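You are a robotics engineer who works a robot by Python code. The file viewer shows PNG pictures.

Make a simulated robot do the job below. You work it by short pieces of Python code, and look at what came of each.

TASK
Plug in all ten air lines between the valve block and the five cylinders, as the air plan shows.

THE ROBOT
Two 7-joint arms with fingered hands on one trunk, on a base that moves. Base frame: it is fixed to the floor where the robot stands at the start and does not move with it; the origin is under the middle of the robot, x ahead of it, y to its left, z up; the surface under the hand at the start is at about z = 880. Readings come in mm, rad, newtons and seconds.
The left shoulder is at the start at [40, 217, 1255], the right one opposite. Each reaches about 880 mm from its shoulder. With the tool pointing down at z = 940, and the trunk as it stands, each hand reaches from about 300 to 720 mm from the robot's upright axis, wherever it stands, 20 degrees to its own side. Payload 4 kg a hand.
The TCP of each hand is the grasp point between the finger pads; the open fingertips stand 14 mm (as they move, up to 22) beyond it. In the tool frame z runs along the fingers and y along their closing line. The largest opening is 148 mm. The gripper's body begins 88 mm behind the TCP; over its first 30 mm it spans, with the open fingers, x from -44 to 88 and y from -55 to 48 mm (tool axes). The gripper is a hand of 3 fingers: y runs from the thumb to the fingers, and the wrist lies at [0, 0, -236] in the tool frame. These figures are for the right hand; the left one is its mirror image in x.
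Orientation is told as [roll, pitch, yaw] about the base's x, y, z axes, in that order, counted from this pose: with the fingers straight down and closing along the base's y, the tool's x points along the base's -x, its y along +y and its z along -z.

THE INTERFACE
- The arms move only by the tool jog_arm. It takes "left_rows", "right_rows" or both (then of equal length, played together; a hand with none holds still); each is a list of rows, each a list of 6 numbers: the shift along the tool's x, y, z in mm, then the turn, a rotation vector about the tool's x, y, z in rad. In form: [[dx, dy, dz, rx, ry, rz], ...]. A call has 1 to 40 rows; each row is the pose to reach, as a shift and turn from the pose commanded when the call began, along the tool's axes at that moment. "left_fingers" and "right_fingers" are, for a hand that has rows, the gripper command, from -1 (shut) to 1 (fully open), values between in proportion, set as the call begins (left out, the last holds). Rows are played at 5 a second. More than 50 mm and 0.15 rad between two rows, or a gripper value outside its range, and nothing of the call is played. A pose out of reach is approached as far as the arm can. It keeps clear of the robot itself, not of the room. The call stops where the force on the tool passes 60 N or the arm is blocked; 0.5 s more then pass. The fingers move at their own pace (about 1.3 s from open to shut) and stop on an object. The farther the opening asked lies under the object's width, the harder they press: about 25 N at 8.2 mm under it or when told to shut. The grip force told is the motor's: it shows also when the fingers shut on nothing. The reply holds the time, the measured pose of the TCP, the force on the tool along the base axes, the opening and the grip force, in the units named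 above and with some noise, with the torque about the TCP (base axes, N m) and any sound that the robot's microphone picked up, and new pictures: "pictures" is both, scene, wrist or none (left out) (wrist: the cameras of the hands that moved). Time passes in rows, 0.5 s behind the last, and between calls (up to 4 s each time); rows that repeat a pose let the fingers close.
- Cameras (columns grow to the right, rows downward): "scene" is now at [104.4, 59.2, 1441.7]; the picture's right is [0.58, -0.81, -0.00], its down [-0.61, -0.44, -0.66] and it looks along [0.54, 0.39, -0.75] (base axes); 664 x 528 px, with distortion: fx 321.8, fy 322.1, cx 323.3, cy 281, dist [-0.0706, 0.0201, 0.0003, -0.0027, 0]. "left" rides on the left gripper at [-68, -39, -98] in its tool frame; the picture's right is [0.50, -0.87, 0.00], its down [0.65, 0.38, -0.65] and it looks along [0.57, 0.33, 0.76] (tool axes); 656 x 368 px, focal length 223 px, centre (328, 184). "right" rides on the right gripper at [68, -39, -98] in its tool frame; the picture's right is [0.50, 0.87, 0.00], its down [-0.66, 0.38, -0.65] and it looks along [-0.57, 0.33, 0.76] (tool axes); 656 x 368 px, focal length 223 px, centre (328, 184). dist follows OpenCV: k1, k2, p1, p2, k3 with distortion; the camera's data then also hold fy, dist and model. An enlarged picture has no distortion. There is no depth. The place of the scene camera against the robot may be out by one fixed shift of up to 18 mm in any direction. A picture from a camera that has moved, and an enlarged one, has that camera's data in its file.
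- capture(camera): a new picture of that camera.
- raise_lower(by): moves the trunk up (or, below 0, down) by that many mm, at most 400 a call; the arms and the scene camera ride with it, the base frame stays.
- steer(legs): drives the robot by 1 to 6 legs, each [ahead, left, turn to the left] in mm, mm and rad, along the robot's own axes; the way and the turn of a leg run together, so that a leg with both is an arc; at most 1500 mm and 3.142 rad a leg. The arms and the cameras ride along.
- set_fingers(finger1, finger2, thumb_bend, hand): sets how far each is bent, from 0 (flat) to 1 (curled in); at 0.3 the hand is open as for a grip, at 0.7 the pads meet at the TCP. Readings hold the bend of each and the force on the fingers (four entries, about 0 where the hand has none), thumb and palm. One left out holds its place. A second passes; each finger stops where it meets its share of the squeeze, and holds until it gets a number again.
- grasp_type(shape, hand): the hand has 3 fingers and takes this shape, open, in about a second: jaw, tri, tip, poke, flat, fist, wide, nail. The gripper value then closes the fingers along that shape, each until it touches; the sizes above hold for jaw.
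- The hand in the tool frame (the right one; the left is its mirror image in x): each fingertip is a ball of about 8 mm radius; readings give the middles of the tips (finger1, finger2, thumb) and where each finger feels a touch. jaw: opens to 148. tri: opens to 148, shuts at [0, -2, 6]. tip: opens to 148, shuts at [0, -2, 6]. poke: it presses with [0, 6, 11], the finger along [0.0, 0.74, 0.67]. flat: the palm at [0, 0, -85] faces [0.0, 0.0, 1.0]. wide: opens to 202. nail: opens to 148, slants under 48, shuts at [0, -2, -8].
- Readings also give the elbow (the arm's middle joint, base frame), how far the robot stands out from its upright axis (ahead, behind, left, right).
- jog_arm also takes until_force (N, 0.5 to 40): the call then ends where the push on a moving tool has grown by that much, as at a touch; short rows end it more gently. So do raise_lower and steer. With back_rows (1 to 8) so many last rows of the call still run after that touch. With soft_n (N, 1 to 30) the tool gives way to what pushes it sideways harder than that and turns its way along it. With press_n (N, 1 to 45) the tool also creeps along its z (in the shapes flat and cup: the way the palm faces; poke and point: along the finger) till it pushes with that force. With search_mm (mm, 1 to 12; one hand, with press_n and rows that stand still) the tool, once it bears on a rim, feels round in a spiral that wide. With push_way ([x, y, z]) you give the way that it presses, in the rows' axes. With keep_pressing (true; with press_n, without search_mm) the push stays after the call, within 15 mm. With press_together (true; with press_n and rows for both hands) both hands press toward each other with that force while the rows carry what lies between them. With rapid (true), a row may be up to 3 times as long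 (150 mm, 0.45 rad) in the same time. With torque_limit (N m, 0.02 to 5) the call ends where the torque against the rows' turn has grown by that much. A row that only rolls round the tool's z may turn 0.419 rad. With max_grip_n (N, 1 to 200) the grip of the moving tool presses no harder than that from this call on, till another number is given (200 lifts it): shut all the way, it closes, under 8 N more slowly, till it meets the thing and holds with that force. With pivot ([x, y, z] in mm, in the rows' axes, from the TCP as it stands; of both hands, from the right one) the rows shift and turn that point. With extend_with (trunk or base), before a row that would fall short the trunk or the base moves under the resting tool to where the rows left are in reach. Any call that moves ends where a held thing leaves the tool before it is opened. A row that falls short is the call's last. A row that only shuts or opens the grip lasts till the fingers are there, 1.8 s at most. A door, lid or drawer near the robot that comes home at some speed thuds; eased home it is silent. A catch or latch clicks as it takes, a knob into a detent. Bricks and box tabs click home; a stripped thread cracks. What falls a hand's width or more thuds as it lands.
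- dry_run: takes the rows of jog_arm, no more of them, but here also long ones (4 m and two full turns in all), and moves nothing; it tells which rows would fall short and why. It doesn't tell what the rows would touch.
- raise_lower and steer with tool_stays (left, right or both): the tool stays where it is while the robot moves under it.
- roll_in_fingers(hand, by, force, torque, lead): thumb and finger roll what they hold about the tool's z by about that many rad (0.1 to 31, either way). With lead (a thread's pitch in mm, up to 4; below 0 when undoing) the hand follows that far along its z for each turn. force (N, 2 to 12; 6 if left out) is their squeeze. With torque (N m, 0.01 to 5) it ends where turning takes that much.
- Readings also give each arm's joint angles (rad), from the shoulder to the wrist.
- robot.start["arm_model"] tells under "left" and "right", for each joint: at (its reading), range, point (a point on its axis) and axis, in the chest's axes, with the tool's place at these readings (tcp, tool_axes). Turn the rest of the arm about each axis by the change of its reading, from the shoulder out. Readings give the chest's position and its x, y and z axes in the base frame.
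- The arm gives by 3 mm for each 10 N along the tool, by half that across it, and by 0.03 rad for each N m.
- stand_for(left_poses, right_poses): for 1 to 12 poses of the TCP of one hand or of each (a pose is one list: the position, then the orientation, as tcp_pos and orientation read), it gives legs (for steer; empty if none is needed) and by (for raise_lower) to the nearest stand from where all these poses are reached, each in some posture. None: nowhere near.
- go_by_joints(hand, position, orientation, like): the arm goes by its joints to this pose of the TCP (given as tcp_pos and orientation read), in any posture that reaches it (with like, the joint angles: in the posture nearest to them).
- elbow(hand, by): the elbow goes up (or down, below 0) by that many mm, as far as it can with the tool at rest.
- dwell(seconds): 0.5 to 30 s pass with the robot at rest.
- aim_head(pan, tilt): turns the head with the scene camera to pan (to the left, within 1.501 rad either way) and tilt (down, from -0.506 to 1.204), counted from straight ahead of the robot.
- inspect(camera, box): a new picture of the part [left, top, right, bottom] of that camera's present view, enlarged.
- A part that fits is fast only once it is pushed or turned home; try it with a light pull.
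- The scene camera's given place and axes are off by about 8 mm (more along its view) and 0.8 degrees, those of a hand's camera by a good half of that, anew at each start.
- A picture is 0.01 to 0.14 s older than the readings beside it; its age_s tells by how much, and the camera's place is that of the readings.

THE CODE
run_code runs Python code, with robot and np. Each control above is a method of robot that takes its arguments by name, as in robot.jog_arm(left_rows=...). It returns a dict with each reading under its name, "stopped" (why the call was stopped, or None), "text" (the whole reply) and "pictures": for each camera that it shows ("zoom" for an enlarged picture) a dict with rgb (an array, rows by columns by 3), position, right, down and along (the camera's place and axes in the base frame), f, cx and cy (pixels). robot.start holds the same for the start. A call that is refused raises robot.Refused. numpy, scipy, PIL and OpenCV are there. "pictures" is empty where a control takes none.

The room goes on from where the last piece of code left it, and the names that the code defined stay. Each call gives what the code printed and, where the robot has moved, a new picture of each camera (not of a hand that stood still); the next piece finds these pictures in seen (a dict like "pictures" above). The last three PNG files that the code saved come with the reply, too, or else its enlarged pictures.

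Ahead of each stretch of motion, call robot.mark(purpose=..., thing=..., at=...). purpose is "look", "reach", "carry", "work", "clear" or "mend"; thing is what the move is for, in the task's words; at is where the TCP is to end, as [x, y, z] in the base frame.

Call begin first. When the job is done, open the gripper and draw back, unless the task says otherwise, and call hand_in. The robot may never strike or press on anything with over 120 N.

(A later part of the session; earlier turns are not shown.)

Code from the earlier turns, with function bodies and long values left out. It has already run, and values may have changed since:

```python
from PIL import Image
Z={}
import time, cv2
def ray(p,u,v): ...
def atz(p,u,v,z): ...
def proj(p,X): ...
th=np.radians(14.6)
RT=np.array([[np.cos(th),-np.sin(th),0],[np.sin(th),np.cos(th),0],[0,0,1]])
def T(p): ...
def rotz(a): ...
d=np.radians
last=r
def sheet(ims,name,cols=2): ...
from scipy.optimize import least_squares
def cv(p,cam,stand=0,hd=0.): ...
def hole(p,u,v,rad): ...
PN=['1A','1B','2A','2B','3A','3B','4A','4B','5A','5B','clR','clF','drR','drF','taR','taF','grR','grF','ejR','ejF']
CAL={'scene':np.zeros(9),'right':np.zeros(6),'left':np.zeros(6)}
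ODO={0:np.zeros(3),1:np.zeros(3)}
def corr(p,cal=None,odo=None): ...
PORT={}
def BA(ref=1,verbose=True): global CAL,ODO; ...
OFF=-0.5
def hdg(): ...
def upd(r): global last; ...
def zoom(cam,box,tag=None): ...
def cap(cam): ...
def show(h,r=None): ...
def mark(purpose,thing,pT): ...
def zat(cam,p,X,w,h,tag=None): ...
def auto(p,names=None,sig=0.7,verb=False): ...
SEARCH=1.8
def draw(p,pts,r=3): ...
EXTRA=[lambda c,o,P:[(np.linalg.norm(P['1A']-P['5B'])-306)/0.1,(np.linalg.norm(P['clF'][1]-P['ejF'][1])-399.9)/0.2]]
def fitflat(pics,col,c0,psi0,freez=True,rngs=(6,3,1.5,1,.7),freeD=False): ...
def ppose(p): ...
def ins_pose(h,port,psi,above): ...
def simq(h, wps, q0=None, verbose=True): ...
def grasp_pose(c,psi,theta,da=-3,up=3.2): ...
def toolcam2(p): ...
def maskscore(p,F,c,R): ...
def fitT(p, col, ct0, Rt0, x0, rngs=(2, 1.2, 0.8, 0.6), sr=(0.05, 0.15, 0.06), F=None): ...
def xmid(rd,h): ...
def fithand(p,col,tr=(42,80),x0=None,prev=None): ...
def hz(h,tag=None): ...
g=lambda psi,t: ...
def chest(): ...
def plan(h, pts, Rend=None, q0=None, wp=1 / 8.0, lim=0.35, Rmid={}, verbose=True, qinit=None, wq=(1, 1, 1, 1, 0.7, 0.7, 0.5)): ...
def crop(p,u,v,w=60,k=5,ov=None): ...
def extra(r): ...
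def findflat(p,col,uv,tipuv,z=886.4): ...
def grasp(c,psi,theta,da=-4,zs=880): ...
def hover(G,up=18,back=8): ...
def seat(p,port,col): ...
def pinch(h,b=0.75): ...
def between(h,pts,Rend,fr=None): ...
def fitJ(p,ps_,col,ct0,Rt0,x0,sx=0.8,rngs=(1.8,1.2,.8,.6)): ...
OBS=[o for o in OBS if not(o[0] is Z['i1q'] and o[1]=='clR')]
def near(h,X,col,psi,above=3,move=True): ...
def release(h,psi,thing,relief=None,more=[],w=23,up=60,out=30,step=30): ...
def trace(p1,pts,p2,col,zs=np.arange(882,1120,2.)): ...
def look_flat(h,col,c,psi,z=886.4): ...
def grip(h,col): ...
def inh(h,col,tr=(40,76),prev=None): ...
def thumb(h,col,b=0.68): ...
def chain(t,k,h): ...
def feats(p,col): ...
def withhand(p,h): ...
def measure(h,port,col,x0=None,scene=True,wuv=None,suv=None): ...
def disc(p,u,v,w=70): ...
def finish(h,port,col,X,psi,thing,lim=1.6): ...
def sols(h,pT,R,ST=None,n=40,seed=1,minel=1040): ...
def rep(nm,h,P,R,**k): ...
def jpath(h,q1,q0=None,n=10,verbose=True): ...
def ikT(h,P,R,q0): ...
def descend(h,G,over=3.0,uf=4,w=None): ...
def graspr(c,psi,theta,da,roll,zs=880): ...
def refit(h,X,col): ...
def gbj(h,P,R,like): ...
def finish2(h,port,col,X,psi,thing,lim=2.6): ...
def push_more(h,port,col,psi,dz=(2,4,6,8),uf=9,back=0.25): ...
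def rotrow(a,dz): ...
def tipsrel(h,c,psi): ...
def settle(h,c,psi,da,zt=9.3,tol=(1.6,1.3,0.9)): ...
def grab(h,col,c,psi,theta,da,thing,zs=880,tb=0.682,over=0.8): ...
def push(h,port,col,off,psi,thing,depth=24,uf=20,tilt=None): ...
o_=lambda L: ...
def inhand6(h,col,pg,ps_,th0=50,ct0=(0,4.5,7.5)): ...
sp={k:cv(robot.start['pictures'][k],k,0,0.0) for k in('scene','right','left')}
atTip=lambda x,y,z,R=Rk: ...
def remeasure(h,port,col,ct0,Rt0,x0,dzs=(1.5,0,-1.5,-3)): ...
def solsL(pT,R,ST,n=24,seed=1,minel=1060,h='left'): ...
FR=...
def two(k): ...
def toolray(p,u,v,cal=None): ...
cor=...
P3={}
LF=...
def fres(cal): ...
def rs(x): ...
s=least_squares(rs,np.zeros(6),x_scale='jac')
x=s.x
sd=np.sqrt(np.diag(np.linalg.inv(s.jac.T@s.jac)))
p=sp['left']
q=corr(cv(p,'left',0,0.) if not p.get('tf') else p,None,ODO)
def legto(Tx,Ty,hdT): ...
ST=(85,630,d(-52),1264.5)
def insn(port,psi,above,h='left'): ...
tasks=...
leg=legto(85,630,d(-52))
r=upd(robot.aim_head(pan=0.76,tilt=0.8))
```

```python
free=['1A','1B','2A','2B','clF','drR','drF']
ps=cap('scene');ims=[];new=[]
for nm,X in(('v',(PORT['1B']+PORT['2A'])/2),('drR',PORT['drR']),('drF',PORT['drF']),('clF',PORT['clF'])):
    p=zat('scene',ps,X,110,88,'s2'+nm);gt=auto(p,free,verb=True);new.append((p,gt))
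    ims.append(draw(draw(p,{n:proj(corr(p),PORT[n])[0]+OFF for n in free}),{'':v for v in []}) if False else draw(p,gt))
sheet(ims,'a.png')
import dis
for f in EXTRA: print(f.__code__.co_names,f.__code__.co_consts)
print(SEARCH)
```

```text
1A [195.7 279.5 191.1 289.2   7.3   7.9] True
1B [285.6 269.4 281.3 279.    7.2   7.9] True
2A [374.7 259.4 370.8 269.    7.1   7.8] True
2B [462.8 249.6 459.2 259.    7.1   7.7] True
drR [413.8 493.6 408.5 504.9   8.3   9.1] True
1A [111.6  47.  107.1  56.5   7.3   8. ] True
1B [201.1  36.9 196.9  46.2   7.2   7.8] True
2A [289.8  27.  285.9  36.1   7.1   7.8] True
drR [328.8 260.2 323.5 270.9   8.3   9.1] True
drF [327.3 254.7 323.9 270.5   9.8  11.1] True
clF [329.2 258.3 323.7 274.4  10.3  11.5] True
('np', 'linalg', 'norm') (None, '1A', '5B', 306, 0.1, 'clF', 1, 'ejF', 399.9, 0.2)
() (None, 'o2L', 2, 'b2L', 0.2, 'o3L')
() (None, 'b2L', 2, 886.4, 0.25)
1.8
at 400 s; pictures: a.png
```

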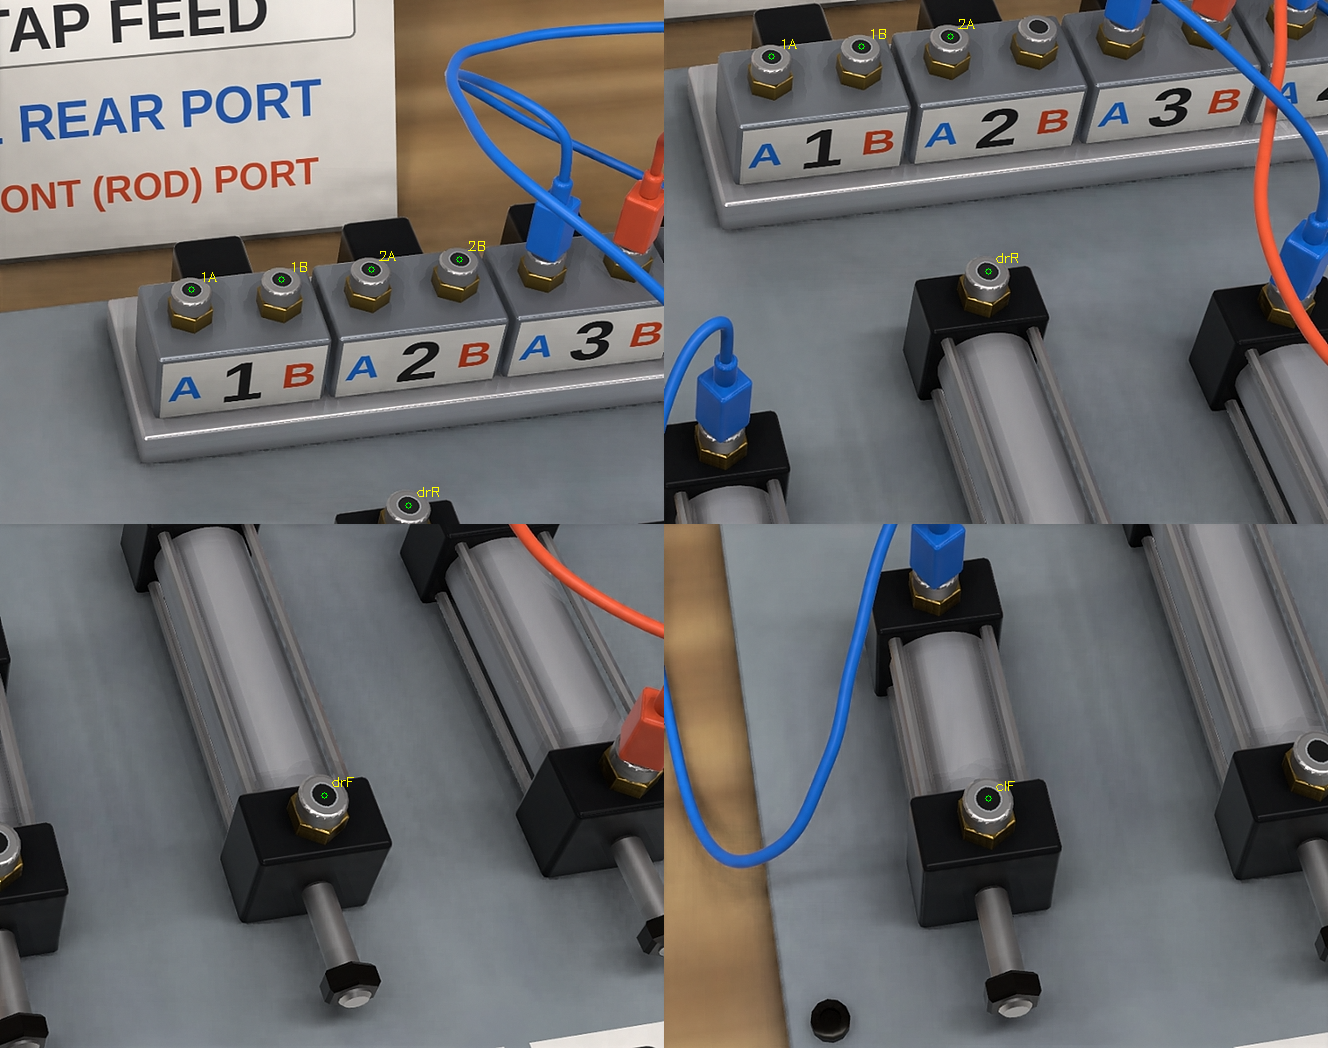

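```python
SAVE1=(dict(CAL),dict(ODO),{k:v.copy() for k,v in PORT.items()},len(OBS))
for (p,gt),keep in zip(new,(['1A','1B','2A','2B'],['drR'],['drF'],['clF'])):
    for n in keep: OBS.append((p,n,*gt[n],0.7))
pr=cap('right');ims=[]
print({n:(proj(corr(pr),PORT[n])[0]).round() for n in free})
p=zat('right',pr,PORT['2A'],110,62,'r2v');gr_=auto(p,free,verb=True);ims.append(draw(p,gr_))
# left start picture
pl=sp['left'];big=dict(pl);k=6
big['rgb']=cv2.resize(np.asarray(pl['rgb'],np.uint8),None,fx=k,fy=k,interpolation=cv2.INTER_CUBIC);big['f']=pl['f']*k;big['cx']=pl['cx']*k;big['cy']=pl['cy']*k
gl={}
for n,uv in {'clR':(190,112),'clF':(234,144.5),'drR':(190,35),'drF':(269,105.5),'taF':(314,54.5)}.items():
    u,v=(uv[0]*k,uv[1]*k);uu,vv,rr=hole(big,u,v,12);gl[n]=(uu,vv);print(n,uu/k,vv/k,rr)
im=draw(big,gl);Image.fromarray(np.asarray(im)[100:1000,1000:2050]).save('b.png');sheet(ims,'a.png')
```

```text
{'1A': array([504.,   9.]), '1B': array([488.,  24.]), '2A': array([472.,  38.]), '2B': array([457.,  52.]), 'clF': array([ 546., -196.]), 'drR': array([471., -13.]), 'drF': array([462., -97.])}
1B [420.2 101.2 421.  103.7   6.8   8.3] True
2A [326.  186.1 326.7 188.6   6.7   8. ] True
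2B [237.  266.2 227.6 270.3   6.6  11. ] False
clR 187.62462462462463 112.74444444444445 13.291425312283248
clF 233.28357030015798 145.33333333333334 8.19532708223289
drR 188.3799882629108 35.120598591549296 13.446189622059965
drF 268.4166666666667 105.8782722513089 11.026984017500345
taF 314.1475849731664 54.60614192009541 13.339236349084569
at 400 s; pictures: b.png, a.png
```

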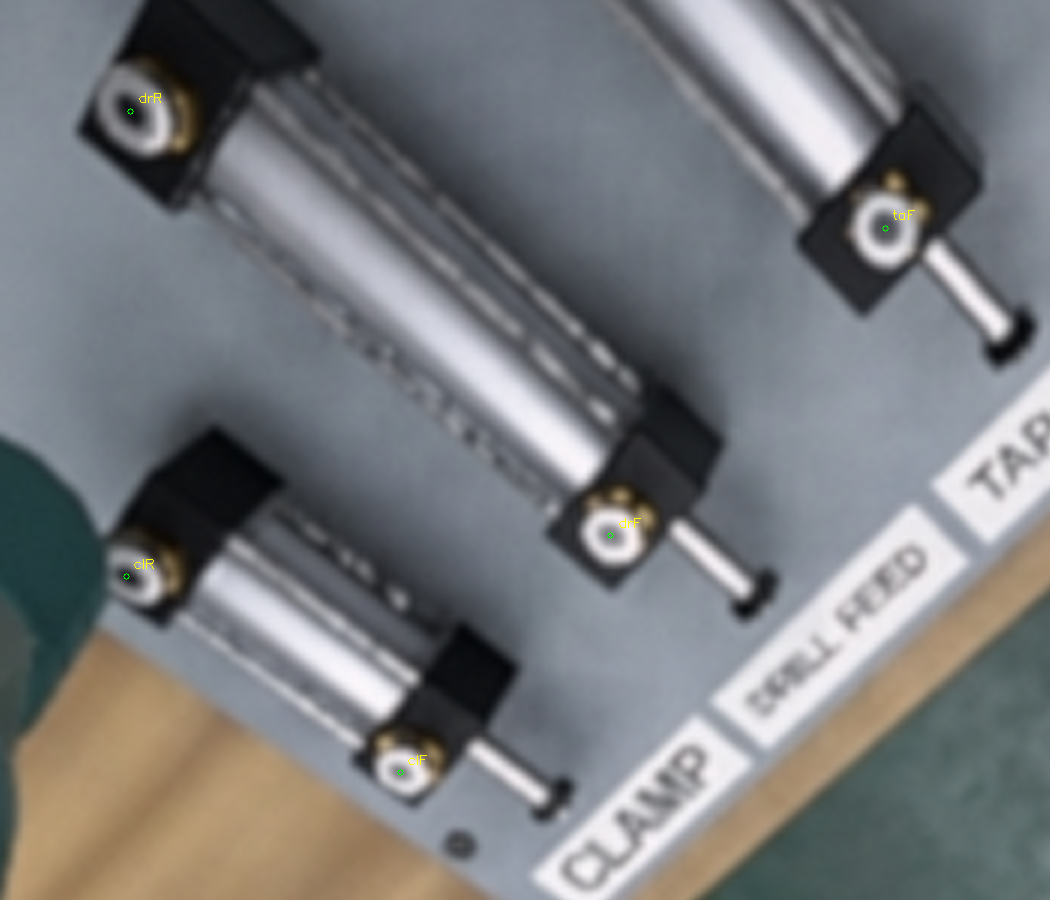

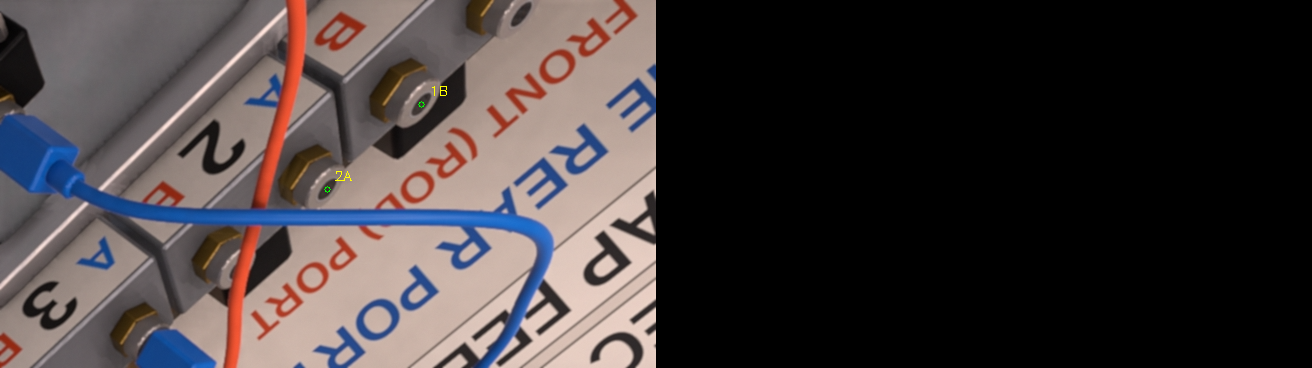

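```python
for n in gl: OBS.append((big,n,*gl[n],2.0))
for n in('1B','2A'): OBS.append((Z['r2v'],n,*gr_[n],1.0))
# finger landmarks, with the left fingers 0.35 mm farther open
LF0=LF
def radial(X,dr):
    a=np.arctan2(X[1],X[0]);a=d(min((-90,30,150),key=lambda t:abs((np.degrees(a)-t+180)%360-180)));return X+dr*np.array([np.cos(a),np.sin(a),0])
for sc in(0,0.35,0.5,0.7):
    LF=[(t,uv,radial(X,sc*(X[2]+100)/106)) for t,uv,X in LF0]
    s=least_squares(rs,np.zeros(6),x_scale='jac');print(sc,np.degrees(s.x[:3]),s.x[3:],np.sqrt(np.mean(fres(dict(CAL,left=s.x))**2)))
print(fres(dict(CAL,left=s.x)))
```

```text
0 [ 0.87 -0.05 -0.27] [ 6.78 -3.38 -2.18] 3.0575824069354307
0.35 [ 0.84 -0.06 -0.27] [ 6.8  -3.46 -2.47] 2.588811926713295
0.5 [ 0.83 -0.06 -0.27] [ 6.82 -3.49 -2.6 ] 2.432827267954205
0.7 [ 0.82 -0.06 -0.27] [ 6.83 -3.54 -2.77] 2.2799621809666806
[[-2.96  3.4 ]
 [ 2.21 -0.62]
 [ 1.21  0.49]
 [-2.74 -0.8 ]
 [-0.28  2.83]
 [ 2.75 -1.87]
 [ 1.92 -3.8 ]]
at 400 s; pictures: none, as the robot has not moved
```

```python
LF=[(t,uv,radial(X,0.45*(X[2]+100)/106)) for t,uv,X in LF0]
EXTRA.append(lambda cal,odo,P: fres(cal).ravel()/3.5)
import time;t0=time.time()
old={k:v.copy() for k,v in PORT.items()}
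ODO[1]=np.zeros(3)
sol=BA(ref=2);print(time.time()-t0)
print({n:(PORT[n]-old[n]).round(1) for n in free})
for o in OBS[SAVE1[3]:]: print(o[0]['cam'],o[1],(proj(corr(o[0],None,ODO),PORT[o[1]])[0]+OFF-o[2:4]).round(1))
```

```text
rms 0.8932133339769776 max 5.056162255815045
scene [0.14 0.21 0.78] [ 6.03  2.74 10.52  0.58  0.95  4.02] sd [0.08 0.09 0.05] [1.14 4.23 4.39 0.49 0.65 6.04]
right [ 0.09  0.32 -0.12] [ 0.2  -0.05 -7.95] sd [0.05 0.04 0.04] [0.27 0.26 0.46]
left [ 0.65 -0.3  -0.36] [ 7.31 -3.77 -2.48] sd [0.1  0.15 0.08] [0.34 0.19 0.14]
{2: (array([0., 0.]), 0.0), 1: (array([-0.89,  1.01]), 0.03), 0: (array([-1.82,  1.34]), 0.06)}
1A [677.9  448.35 952.05] [0.8  0.55 0.32]
1B [677.42 414.4  952.05] [0.78 0.54 0.32]
2A [676.92 380.45 952.06] [0.77 0.54 0.32]
2B [676.41 346.52 952.06] [0.78 0.54 0.32]
3A [675.9  312.6  952.06] [0.79 0.55 0.32]
3B [675.38 278.63 952.06] [0.8  0.55 0.32]
4A [674.88 244.62 952.06] [0.82 0.55 0.32]
4B [674.36 210.56 952.05] [0.85 0.54 0.32]
5A [673.8  176.49 952.05] [0.88 0.54 0.32]
5B [673.23 142.41 952.05] [0.92 0.55 0.32]
clR [531.37 497.71 944.13] [0.86 0.65 0.39]
clF [450.66 498.56 944.17] [0.82 0.65 0.37]
drR [573.83 396.66 944.23] [0.83 0.55 0.36]
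drF [449.24 398.47 944.22] [0.79 0.62 0.35]
taR [552.74 296.97 944.23] [0.81 0.57 0.34]
taF [447.98 298.47 944.23] [0.79 0.63 0.33]
grR [516.52 197.6  944.19] [0.87 0.62 0.33]
grF [446.93 198.63 944.17] [0.89 0.69 0.33]
ejR [534.9   97.39 944.2 ] [0.98 0.62 0.34]
ejF [445.32  98.72 944.23] [0.98 0.67 0.35]
o2L [789.97 277.21 886.27] [0.85 0.66 0.27]
b2L [841.4  256.69 886.29] [0.92 0.71 0.22]
o3L [775.99 201.78 886.3 ] [0.95 0.64 0.28]
13.394521474838257
{'1A': array([-0.8,  0.5,  0.5]), '1B': array([-0.8,  0.6,  0.5]), '2A': array([-0.8,  0.7,  0.5]), '2B': array([-0.8,  0.7,  0.5]), 'clF': array([-1. ,  0.6,  0.2]), 'drR': array([-0.7,  0.7,  0.3]), 'drF': array([-1.1,  0.6,  0.3])}
scene 1A [ 0.1 -0.9]
scene 1B [ 0.1 -0.9]
scene 2A [-0.1 -0.9]
scene 2B [ 0.  -0.9]
scene drR [0.9 0.1]
scene drF [ 0.1 -0.7]
scene clF [-0.3 -0.1]
left clR [-0.9 -1. ]
left clF [ 0.3 -0.1]
left drR [0.9 2.2]
left drF [-0.6  0.4]
left taF [-2.3  0.1]
right 1B [-1.2 -2.3]
right 2A [-0.9 -2.5]
at 400 s; pictures: none, as the robot has not moved
```

```python
a=zoom('left',[325,150,435,212],'Ln');b=zoom('left',[140,120,250,182],'Lf');c=zoom('left',[200,20,310,82],'Lb1');e=zoom('left',[150,110,430,267],'Lall')
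sheet([a,b,c,e],'a.png')
s1=zoom('scene',[130,350,240,438],'Sn');s2=zoom('scene',[150,210,260,298],'Sf');sheet([s1,s2],'b.png')
```

```text
at 400 s; pictures: a.png, b.png
```

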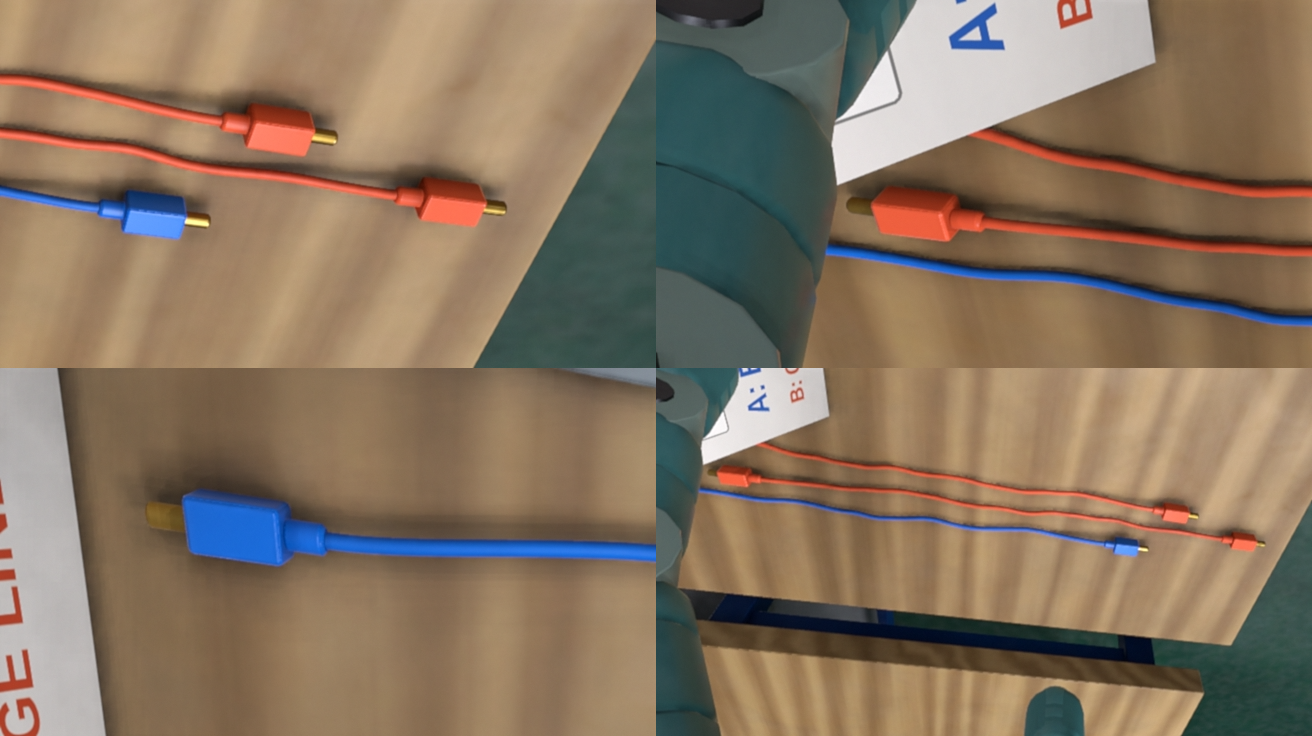

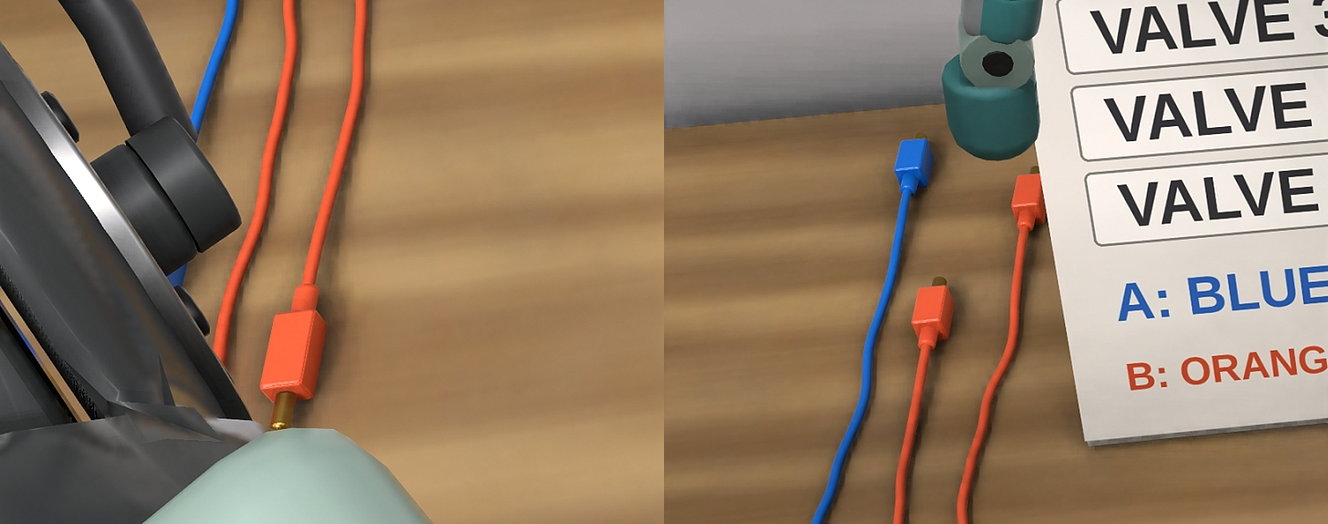

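```python
fo5=findflat(Z['Ln'],'o',(280,130),(335,138));fo4=findflat(Z['Ln'],'o',(451,203),(505,209));fb5=findflat(Z['Ln'],'b',(155,214),(208,220))
fs=findflat(Z['Sn'],'o',(293,355),(282,425))
fb1=findflat(Z['Lb1'],'b',(237,160),(148,147))
p=zat('scene',cap('scene'),fb1['c'],60,48,'Sb1');f=fitflat([p],'b',fb1['c'],fb1['psi'],freez=False,rngs=(4,2,1.2,.8));print('scene b1',f['c'],np.degrees(f['psi']))
f=findflat(Z['Lf'],'o',(260,212),(192,205));f=findflat(Z['Sf'],'o',(268,310),(275,280))
f=findflat(Z['Sf'],'o',(365,198),(370,168));f=findflat(Z['Sf'],'b',(250,162),(256,135))
q=corr(Z['Ln'])
print('o4 hose',[atz(q,u,v,882.5)[:2].round(1).tolist() for u,v in[(0,133),(70,141),(140,150),(200,167),(280,177),(340,188),(390,196)]])
print('o5 hose',[atz(q,u,v,882.5)[:2].round(1).tolist() for u,v in[(0,79),(70,88),(140,107),(215,120)]])
```

```text
Traceback (most recent call last):
  File "code223", line 1, in <module>
    fo5=findflat(Z['Ln'],'o',(280,130),(335,138));fo4=findflat(Z['Ln'],'o',(451,203),(505,209));fb5=findflat(Z['Ln'],'b',(155,214),(208,220))
  File "code56", line 5, in findflat
    f=fitflat([p],col,c,psi,freez=False,rngs=(4,2,1.2,.8));print('plug',f['c'],'psi %.1f rms %.2f'%(np.degrees(f['psi']),f['rms']),f['n']);return f
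  File "code21", line 79, in fitflat
    c,R,D=un(x);Es=[edges(p,F,c,R,rng,D,rng<2) for p,F in zip(pics,Fs)]
                    ~~~~~^^^^^^^^^^^^^^^^^^^^^
  File "code21", line 41, in edges
    if j!=k and not(j==3 and k==1): keep&=sd(H[j],X)>sc*0.7
                                          ~~^^^^^^^^
TypeError: 'numpy.ndarray' object is not callable
at 400 s; pictures: none, as the robot has not moved
```

```python
import linecache,re,types
defs={}
for k_ in sorted([k_ for k_ in linecache.cache if re.fullmatch(r'code\d+',k_)],key=lambda s_:int(s_[4:])):
    src=''.join(linecache.cache[k_][2])
    for m_ in re.finditer(r'^def (\w+)\(|^(\w+)=lambda',src,re.M): defs[m_.group(1) or m_.group(2)]=k_
print([(n_,k_) for n_,k_ in defs.items() if not callable(globals().get(n_))])
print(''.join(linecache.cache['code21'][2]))
```

```text
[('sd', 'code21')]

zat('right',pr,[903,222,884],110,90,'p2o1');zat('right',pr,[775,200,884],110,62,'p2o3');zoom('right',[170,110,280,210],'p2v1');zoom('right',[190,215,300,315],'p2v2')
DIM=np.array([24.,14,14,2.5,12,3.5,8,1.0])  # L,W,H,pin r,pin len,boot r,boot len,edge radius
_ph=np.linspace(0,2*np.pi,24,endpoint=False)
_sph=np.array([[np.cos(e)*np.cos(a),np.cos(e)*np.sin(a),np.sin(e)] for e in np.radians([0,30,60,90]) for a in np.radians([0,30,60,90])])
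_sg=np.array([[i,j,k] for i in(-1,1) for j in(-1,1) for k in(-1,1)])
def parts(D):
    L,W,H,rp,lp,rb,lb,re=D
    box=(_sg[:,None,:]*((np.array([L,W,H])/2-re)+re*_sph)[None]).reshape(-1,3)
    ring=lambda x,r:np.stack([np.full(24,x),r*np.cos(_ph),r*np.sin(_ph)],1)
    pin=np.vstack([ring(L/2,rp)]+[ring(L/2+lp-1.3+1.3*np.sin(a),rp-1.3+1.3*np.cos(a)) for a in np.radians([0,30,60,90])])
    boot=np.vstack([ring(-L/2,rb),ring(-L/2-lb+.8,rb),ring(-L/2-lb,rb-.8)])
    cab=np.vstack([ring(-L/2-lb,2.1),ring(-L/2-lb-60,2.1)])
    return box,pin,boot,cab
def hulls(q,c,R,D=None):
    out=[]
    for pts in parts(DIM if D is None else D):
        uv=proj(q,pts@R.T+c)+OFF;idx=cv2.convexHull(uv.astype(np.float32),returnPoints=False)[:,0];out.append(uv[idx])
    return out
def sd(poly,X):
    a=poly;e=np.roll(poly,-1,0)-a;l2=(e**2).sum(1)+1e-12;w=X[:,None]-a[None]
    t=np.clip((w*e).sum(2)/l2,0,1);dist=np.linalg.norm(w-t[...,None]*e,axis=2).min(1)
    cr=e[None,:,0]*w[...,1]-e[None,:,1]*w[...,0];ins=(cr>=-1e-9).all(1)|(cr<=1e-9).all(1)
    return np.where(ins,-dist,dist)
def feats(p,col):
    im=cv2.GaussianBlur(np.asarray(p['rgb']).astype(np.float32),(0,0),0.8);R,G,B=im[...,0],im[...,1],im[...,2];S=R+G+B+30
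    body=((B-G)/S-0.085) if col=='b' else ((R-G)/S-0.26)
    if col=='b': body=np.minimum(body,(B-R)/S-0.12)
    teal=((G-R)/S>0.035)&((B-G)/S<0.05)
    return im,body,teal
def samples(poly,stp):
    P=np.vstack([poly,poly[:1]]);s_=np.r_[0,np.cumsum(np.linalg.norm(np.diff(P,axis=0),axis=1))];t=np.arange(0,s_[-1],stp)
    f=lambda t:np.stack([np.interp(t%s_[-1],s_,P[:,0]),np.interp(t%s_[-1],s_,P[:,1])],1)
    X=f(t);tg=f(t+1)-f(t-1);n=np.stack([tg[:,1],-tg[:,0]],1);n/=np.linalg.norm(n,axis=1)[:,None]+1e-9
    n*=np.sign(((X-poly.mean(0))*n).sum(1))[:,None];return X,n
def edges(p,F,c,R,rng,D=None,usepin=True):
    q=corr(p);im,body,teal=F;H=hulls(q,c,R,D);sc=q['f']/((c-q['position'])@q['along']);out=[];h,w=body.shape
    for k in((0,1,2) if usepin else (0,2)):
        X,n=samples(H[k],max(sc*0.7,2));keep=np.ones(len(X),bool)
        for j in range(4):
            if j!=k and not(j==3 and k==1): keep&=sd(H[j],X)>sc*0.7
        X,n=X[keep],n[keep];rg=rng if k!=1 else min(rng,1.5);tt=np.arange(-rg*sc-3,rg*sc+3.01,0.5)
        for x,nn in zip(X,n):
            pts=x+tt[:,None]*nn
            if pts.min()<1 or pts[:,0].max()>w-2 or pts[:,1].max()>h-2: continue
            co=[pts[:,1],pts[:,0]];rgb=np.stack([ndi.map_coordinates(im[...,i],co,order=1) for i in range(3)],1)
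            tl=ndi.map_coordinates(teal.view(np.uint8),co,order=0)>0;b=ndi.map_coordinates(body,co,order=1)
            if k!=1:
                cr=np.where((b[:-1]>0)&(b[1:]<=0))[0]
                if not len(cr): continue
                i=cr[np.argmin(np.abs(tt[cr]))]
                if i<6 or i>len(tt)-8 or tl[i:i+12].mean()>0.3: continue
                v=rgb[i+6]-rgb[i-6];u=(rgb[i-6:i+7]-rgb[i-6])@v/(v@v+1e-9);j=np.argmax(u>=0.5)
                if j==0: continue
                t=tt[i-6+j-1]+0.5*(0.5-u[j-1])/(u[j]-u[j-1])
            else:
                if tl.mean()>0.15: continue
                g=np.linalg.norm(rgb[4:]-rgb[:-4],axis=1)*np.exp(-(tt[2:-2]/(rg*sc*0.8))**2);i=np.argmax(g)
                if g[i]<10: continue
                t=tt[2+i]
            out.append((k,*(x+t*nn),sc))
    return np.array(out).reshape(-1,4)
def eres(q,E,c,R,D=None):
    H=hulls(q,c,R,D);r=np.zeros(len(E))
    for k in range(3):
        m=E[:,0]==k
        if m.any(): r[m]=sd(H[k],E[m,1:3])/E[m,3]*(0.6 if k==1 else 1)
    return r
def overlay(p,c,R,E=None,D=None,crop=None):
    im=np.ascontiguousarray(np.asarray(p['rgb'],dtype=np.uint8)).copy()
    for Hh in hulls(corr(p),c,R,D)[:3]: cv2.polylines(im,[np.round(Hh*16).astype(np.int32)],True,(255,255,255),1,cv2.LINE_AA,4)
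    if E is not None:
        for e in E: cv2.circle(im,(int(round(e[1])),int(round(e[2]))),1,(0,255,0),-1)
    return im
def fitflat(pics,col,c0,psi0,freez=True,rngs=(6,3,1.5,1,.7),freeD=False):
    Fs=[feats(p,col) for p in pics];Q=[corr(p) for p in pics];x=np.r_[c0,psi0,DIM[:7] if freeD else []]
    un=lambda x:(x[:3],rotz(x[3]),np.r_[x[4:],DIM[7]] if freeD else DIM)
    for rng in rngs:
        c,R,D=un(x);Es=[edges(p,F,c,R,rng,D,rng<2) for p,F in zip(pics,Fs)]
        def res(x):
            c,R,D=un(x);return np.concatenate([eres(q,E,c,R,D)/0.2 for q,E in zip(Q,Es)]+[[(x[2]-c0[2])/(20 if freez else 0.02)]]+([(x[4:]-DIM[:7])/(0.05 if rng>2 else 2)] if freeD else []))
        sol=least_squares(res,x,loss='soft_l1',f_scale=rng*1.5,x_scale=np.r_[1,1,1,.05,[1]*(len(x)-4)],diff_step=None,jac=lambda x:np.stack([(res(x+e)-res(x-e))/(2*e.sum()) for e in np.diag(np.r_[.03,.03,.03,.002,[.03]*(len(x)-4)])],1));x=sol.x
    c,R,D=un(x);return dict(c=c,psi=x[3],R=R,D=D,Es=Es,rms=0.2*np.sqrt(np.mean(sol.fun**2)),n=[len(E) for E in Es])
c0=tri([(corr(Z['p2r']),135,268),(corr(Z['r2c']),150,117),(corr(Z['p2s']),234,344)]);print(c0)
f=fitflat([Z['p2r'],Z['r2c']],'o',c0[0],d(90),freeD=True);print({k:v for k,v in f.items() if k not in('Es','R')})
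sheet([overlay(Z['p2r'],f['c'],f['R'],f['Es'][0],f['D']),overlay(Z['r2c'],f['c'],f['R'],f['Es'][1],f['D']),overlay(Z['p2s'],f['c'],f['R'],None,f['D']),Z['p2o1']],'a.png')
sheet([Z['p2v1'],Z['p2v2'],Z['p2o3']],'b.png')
at 400 s; pictures: none, as the robot has not moved
```

```python
src=''.join(linecache.cache['code21'][2]);exec(src[src.index('def sd('):src.index('def feats(')])
def gl_(co):
    out=set(i_.argval for i_ in dis.get_instructions(co) if i_.opname=='LOAD_GLOBAL')
    for c_ in co.co_consts:
        if isinstance(c_,types.CodeType): out|=gl_(c_)
    return out
used={}
for n_ in defs:
    if isinstance(globals().get(n_),types.FunctionType):
        for v_ in gl_(globals()[n_].__code__):
            if v_ in globals() and not callable(globals()[v_]) and not isinstance(globals()[v_],types.ModuleType): used.setdefault(v_,[]).append(n_)
print({k_:v_[:3] for k_,v_ in used.items()});print(sorted(defs))
fo5=findflat(Z['Ln'],'o',(280,130),(335,138));fo4=findflat(Z['Ln'],'o',(451,203),(505,209));fb5=findflat(Z['Ln'],'b',(155,214),(208,220))
fs=findflat(Z['Sn'],'o',(293,355),(282,425))
fb1=findflat(Z['Lb1'],'b',(237,160),(148,147))
p=zat('scene',cap('scene'),fb1['c'],60,48,'Sb1');f=fitflat([p],'b',fb1['c'],fb1['psi'],freez=False,rngs=(4,2,1.2,.8));print('scene b1',f['c'],np.degrees(f['psi']))
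f=findflat(Z['Lf'],'o',(260,212),(192,205));f=findflat(Z['Sf'],'o',(268,310),(275,280))
f=findflat(Z['Sf'],'o',(365,198),(370,168));f=findflat(Z['Sf'],'b',(250,162),(256,135))
q=corr(Z['Ln'])
print('o4 hose',[atz(q,u,v,882.5)[:2].round(1).tolist() for u,v in[(0,133),(70,141),(140,150),(200,167),(280,177),(340,188),(390,196)]])
print('o5 hose',[atz(q,u,v,882.5)[:2].round(1).tolist() for u,v in[(0,79),(70,88),(140,107),(215,120)]])
```

```text
{'RT': ['T', 'cv', 'show'], '_M': ['fk'], 'AM': ['ik', 'best', 'plan'], 'LOG': ['zoom'], 'last': ['zoom', 'pose', 'hdg'], 'STAND': ['zoom', 'cap'], 'robot': ['zoom', 'cap', 'dry'], 'Z': ['zoom', 'refit', 'remeasure'], 'OBS': ['addobs', 'BA', 'measure'], 'CAL': ['corr', 'BA', 'rs'], 'ODO': ['BA'], 'PORT': ['BA', 'auto', 'ins_pose'], 'EXTRA': ['BA'], 'PN': ['BA', 'auto'], 'OFF': ['BA', 'hulls', 'measure'], 'HIST': ['pose', 'upd', 'pic'], '_PC': ['pose', 'pic'], 'th': ['hdg', 'legto'], 'SEARCH': ['auto'], '_sg': ['parts'], '_sph': ['parts'], '_ph': ['parts'], 'DIM': ['hulls', 'fitflat'], 'ZT': ['single'], 'al': ['MN'], 'IH': ['ins_pose', 'measure', 'near'], 'PINCH': ['grasp_pose'], 'SH': ['measure', 'near', 'finish2'], 'XH': ['measure', 'near', 'inh'], 'R0_': ['gbj'], 'R': ['rotrow'], 'O': ['rotrow'], 'P': ['rotrow'], 'n': ['rotrow'], 'LF': ['fres']}
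['BA', 'MN', 'R2ori', 'T', 'addobs', 'atz', 'auto', 'best', 'between', 'cap', 'chain', 'chest', 'corr', 'crop', 'cv', 'descend', 'disc', 'draw', 'dry', 'edges', 'eres', 'extra', 'feats', 'findflat', 'fing', 'finish', 'finish2', 'fit6', 'fitJ', 'fitT', 'fitflat', 'fithand', 'fk', 'fres', 'g', 'gbj', 'go', 'grab', 'grasp', 'graspR', 'grasp_pose', 'graspr', 'grip', 'hdg', 'hole', 'hover', 'hulls', 'hz', 'ik', 'ikT', 'inh', 'inhand', 'inhand6', 'ins_pose', 'insn', 'jpath', 'legto', 'look_flat', 'mark', 'maskscore', 'measure', 'mount', 'near', 'o_', 'onplane', 'ori2R', 'overlay', 'parts', 'pic', 'pinch', 'plan', 'pose', 'ppose', 'prf', 'proj', 'push', 'push_more', 'radial', 'ray', 'rdpose', 'refit', 'release', 'remeasure', 'rep', 'rod', 'rotrow', 'rotz', 'rows_for', 'rs', 'samples', 'save', 'sd', 'seat', 'settle', 'sheet', 'show', 'simq', 'single', 'sols', 'solsL', 'thumb', 'tipsrel', 'toolcam', 'toolcam2', 'toolray', 'trace', 'tri', 'two', 'upd', 'withhand', 'xmid', 'zat', 'zoom']
plug [476.01 807.35 886.39] psi 178.1 rms 0.30 [140]
plug [400.78 832.08 886.39] psi -180.8 rms 0.33 [131]
plug [513.3  855.12 886.39] psi 179.7 rms 0.31 [133]
plug [471.67 808.58 886.4 ] psi -181.9 rms 0.32 [143]
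plug [737.5  603.51 886.4 ] psi 0.7 rms 0.21 [155]
scene b1 [734.02 605.63 886.39] 0.8663919509950201
plug [877.45 823.47 886.4 ] psi -0.9 rms 0.21 [154]
plug [871.53 824.73 886.4 ] psi 0.1 rms 0.38 [87]
plug [946.49 789.23 886.4 ] psi 6.8 rms 0.35 [45]
plug [984.4  846.66 886.4 ] psi 0.5 rms 0.41 [69]
o4 hose [[578.0, 826.8], [551.2, 826.7], [524.1, 827.1], [499.5, 832.0], [467.8, 832.4], [443.2, 834.4], [422.6, 835.5]]
o5 hose [[581.2, 802.1], [555.2, 802.4], [528.1, 807.2], [499.1, 809.1]]
at 400 s; pictures: 1034_zoom.png
```

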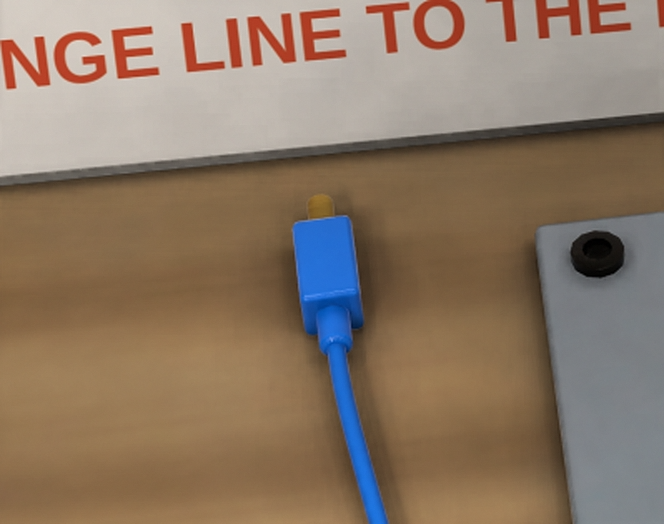

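```python
def tie(name,obs,sig=1.2):
    for p_,c_ in obs: OBS.append((p_,name,*(proj(corr(p_),c_)[0]+OFF),sig))
    PORT[name]=np.mean([c_ for _,c_ in obs],0);EXTRA.append(lambda cal,odo,P,n_=name:(P[n_][2]-886.4)/0.25)
tie('o5L',[(Z['Ln'],fo5['c']),(Z['Sn'],fs['c'])])
tie('b1L',[(Z['Lb1'],fb1['c']),(Z['Sb1'],np.array([734.02,605.63,886.4]))])
tie('o4F',[(Z['Lf'],np.array([877.45,823.47,886.4])),(Z['Sf'],np.array([871.53,824.73,886.4]))],1.5)
sol=BA(ref=2)
for o_b in OBS[SAVE1[3]:]: print(o_b[0]['cam'],o_b[1],(proj(corr(o_b[0],None,ODO),PORT[o_b[1]])[0]+OFF-o_b[2:4]).round(1))
print(fres(CAL))
```

```text
rms 0.9306130255890862 max 4.971589132995829
scene [0.12 0.2  0.78] [ 6.08 12.9  21.51  0.39  0.94 19.23] sd [0.08 0.08 0.05] [1.11 6.   6.21 0.49 0.64 8.56]
right [ 0.11  0.31 -0.12] [ 0.35  0.16 -8.31] sd [0.05 0.04 0.04] [0.27 0.26 0.46]
left [ 0.5   0.01 -0.33] [ 6.65 -3.96 -2.6 ] sd [0.09 0.14 0.07] [0.32 0.17 0.13]
{2: (array([0., 0.]), 0.0), 1: (array([-0.87,  1.38]), 0.03), 0: (array([-1.12,  2.53]), -0.01)}
1A [677.93 448.56 952.33] [0.79 0.54 0.32]
1B [677.44 414.59 952.33] [0.76 0.54 0.32]
2A [676.94 380.63 952.33] [0.76 0.54 0.32]
2B [676.43 346.7  952.33] [0.76 0.54 0.32]
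3A [675.91 312.77 952.34] [0.77 0.54 0.32]
3B [675.4  278.82 952.34] [0.79 0.54 0.32]
4A [674.9  244.81 952.33] [0.81 0.54 0.32]
4B [674.38 210.76 952.33] [0.83 0.54 0.32]
5A [673.82 176.69 952.33] [0.86 0.54 0.32]
5B [673.24 142.63 952.33] [0.9  0.54 0.32]
clR [531.19 497.72 944.52] [0.85 0.65 0.38]
clF [450.58 498.72 944.55] [0.81 0.64 0.37]
drR [573.64 396.79 944.6 ] [0.82 0.55 0.36]
drF [449.21 398.63 944.58] [0.78 0.62 0.35]
taR [552.71 297.13 944.58] [0.8  0.57 0.34]
taF [447.98 298.68 944.56] [0.78 0.63 0.33]
grR [516.6  197.82 944.51] [0.85 0.61 0.33]
grF [447.02 198.86 944.49] [0.87 0.68 0.33]
ejR [535.01  97.67 944.51] [0.97 0.62 0.34]
ejF [445.43  98.94 944.53] [0.96 0.66 0.34]
o2L [790.11 277.44 886.34] [0.83 0.66 0.27]
b2L [841.49 256.89 886.34] [0.91 0.71 0.22]
o3L [776.06 201.96 886.36] [0.94 0.64 0.27]
o5L [472.59 808.89 886.28] [1.02 0.8  0.26]
b1L [735.72 604.81 886.3 ] [0.86 0.67 0.26]
o4F [874.52 824.74 886.34] [1.43 0.98 0.25]
scene 1A [-0.1 -1. ]
scene 1B [-0. -1.]
scene 2A [-0.1 -1.1]
scene 2B [ 0. -1.]
scene drR [1.2 0.3]
scene drF [ 0.2 -0.6]
scene clF [-0.3  0.2]
left clR [-3.3 -1.8]
left clF [-1.4 -0.4]
left drR [-1.3  0.3]
left drF [-1.4 -0.4]
left taF [-2.3 -0.9]
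right 1B [-1.2 -1.9]
right 2A [-0.8 -2.1]
left o5L [2.1 1.2]
scene o5L [ 0.1 -2.3]
left b1L [1.1 1.8]
scene b1L [ 3.9 -5.3]
left o4F [1.4 0.9]
scene o4F [ 1.2 -4.2]
[[-2.24  3.84]
 [ 3.3   2.69]
 [ 1.31 -1.69]
 [-2.25  0.3 ]
 [-0.95 -2.98]
 [ 2.14 -7.41]
 [ 1.46 -8.99]]
at 400 s; pictures: none, as the robot has not moved
```

```python
_pp={t_:ppose(Z[t_]) for t_ in [h_+k_ for h_ in 'rl' for k_ in FR]}
DIST={k_:float(np.linalg.norm(P3[k_]-toolray(Z['rfar'],329,39,SAVE1[0])[0])) for k_ in('f0','f1','f2')}
def fres2(cal):
    r=[]
    def tr_(tag,uv):
        P,R=_pp[tag];o,dd=ray(corr(Z[tag],cal),uv[0]-OFF,uv[1]-OFF);return R.T@(o-P),R.T@dd
    L=[]
    for k,(r_,l_) in cor.items():
        o,dd=tr_('r'+k,r_);n=np.array([1.,0,0]) if k[1]=='A' else np.array([.5,-.866,0]);w=(8.7 if k[0]=='t' else 9.8)+(0.7 if k=='mA' else 0)
        L.append(('l'+k,(656-l_[0],l_[1]),o+dd*(w-o@n)/(dd@n)))
    for k,tg,r_,l_ in(('f0','far',(329,39),(319,39.5)),('f1','far',(327,157),(326,169)),('f2','farb',(326,101),(325,119))):
        o,dd=tr_('r'+tg,r_);L.append(('l'+tg,(656-l_[0],l_[1]),o+dd*DIST[k]))
    for tag,uv,X in L:
        X=radial(X*[-1,1,1],0.45*(X[2]+100)/106);P,R=_pp[tag];r.append(proj(corr(Z[tag],cal),P+R@X)[0]+OFF-uv)
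    return np.array(r)
EXTRA[3]=lambda cal,odo,P: fres2(cal).ravel()/2.5
# keep the scene camera's degenerate vertical split near its earlier value
EXTRA.append(lambda cal,odo,P:(cal['scene'][8]-SAVE1[0]['scene'][8])/1.0)
CAL['scene']=SAVE1[0]['scene'].copy()
sol=BA(ref=2,verbose=False)
for k_ in CAL: print(k_,np.degrees(CAL[k_][:3]),CAL[k_][3:])
print(ODO,{n_:PORT[n_] for n_ in free+['o5L','b1L']})
for o_b in OBS[SAVE1[3]:]: print(o_b[0]['cam'],o_b[1],(proj(corr(o_b[0],None,ODO),PORT[o_b[1]])[0]+OFF-o_b[2:4]).round(1))
print(fres2(CAL))
```

```text
scene [0.15 0.23 0.8 ] [ 6.4  -2.46  5.4   0.42  1.44 -3.04]
right [ 0.04  0.26 -0.07] [ 0.71  0.05 -8.71]
left [ 0.68  0.04 -0.34] [ 5.7  -2.89 -3.95]
{2: array([0., 0., 0.]), 1: array([-0.36,  1.06,  0.  ]), 0: array([-2.23,  1.97, -0.  ])} {'1A': array([678.33, 448.21, 952.62]), '1B': array([677.82, 414.23, 952.62]), '2A': array([677.29, 380.26, 952.62]), '2B': array([676.75, 346.32, 952.63]), 'clF': array([450.92, 498.49, 944.77]), 'drR': array([574.09, 396.54, 944.81]), 'drF': array([449.5 , 398.41, 944.79]), 'o5L': array([473.14, 808.52, 886.28]), 'b1L': array([737.11, 604.1 , 886.28])}
scene 1A [-0.1 -1.1]
scene 1B [-0.1 -1.1]
scene 2A [-0.1 -1.2]
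scene 2B [ 0.  -1.1]
scene drR [0.9 0.1]
scene drF [ 0.2 -0.5]
scene clF [-0.3  0.3]
left clR [-2.9 -2.5]
left clF [-2.  -1.2]
left drR [-0.3  0.3]
left drF [-2.1 -0.8]
left taF [-3.5 -0.4]
right 1B [-1.5 -2.4]
right 2A [-1.2 -2.6]
left o5L [1.9 1.8]
scene o5L [ 0.5 -2. ]
left b1L [1.2 2.2]
scene b1L [ 5.1 -7.6]
left o4F [1.5 1. ]
scene o4F [ 1.3 -4.8]
[[-2.46  3.39]
 [ 2.84  1.17]
 [ 1.58 -0.52]
 [-3.23  0.42]
 [-0.31 -1.7 ]
 [ 2.67 -6.13]
 [ 1.75 -7.69]]
at 400 s; pictures: none, as the robot has not moved
```

```python
J25={}
for k_,uv in {'tA':(281,157),'mA':(209,178),'tB':(380,148),'mB':(429,179)}.items():
    o_r,dd=toolray(Z['R25full'],*uv);n=np.array([1.,0,0]) if k_[1]=='A' else np.array([.5,-.866,0]);w=(8.7 if k_[0]=='t' else 9.8)
    X=o_r+dd*(w-o_r@n)/(dd@n);rad=np.array([0,-1.,0]) if k_[1]=='A' else np.array([.866,.5,0]);J25[k_]=(X@rad,X[2]);print(k_,X@rad,X[2])
def fingerpts(G):
    out=[]
    for sx in(1,-1):
        for r_,z_,rr in((20,6,8),(*J25['tB'],9.5),(*J25['mB'],11.5)):
            X=G[0]+G[1]@[sx*.866*r_,.5*r_,z_];out.append((X.round(1).tolist(),round(X[2]-rr-880,1)))
    return out
c=PORT['o5L'].copy();c[2]=886.4
for t_ in(44,48): print(t_,fingerpts(grasp(c,d(178),d(t_),da=-4.5)))
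G=grasp(c,d(178),d(46),da=-4.5);H=hover(G,25,8)
rep('H','left',*H)
```

```text
tA 29.963862957970008 -13.118139191985719
mA 52.205729523765626 -44.15013024880227
tB 36.28630416647508 -9.768011247886008
mB 49.11539146923642 -42.6646821309333
44 [([480.0, 825.6, 889.7], np.float64(1.7)), ([497.3, 839.1, 895.4], np.float64(5.9)), ([525.2, 849.3, 914.6], np.float64(23.1)), ([478.8, 791.0, 889.7], np.float64(1.7)), ([495.1, 776.3, 895.4], np.float64(5.9)), ([522.2, 764.3, 914.6], np.float64(23.1))]
48 [([479.9, 825.6, 889.8], np.float64(1.8)), ([497.6, 839.1, 894.3], np.float64(4.8)), ([526.7, 849.2, 911.5], np.float64(20.0)), ([478.7, 791.0, 889.8], np.float64(1.8)), ([495.4, 776.3, 894.3], np.float64(4.8)), ([523.7, 764.2, 911.5], np.float64(20.0))]
H | +1 m 0.15 [ 1.06  1.75 -1.81  1.93 -1.53  1.61 -2.85] el1277 | -1 m 0.29 [ 1.12  1.75 -1.86  1.93  2.57 -1.63  1.26] el1274
at 400 s; pictures: none, as the robot has not moved
```

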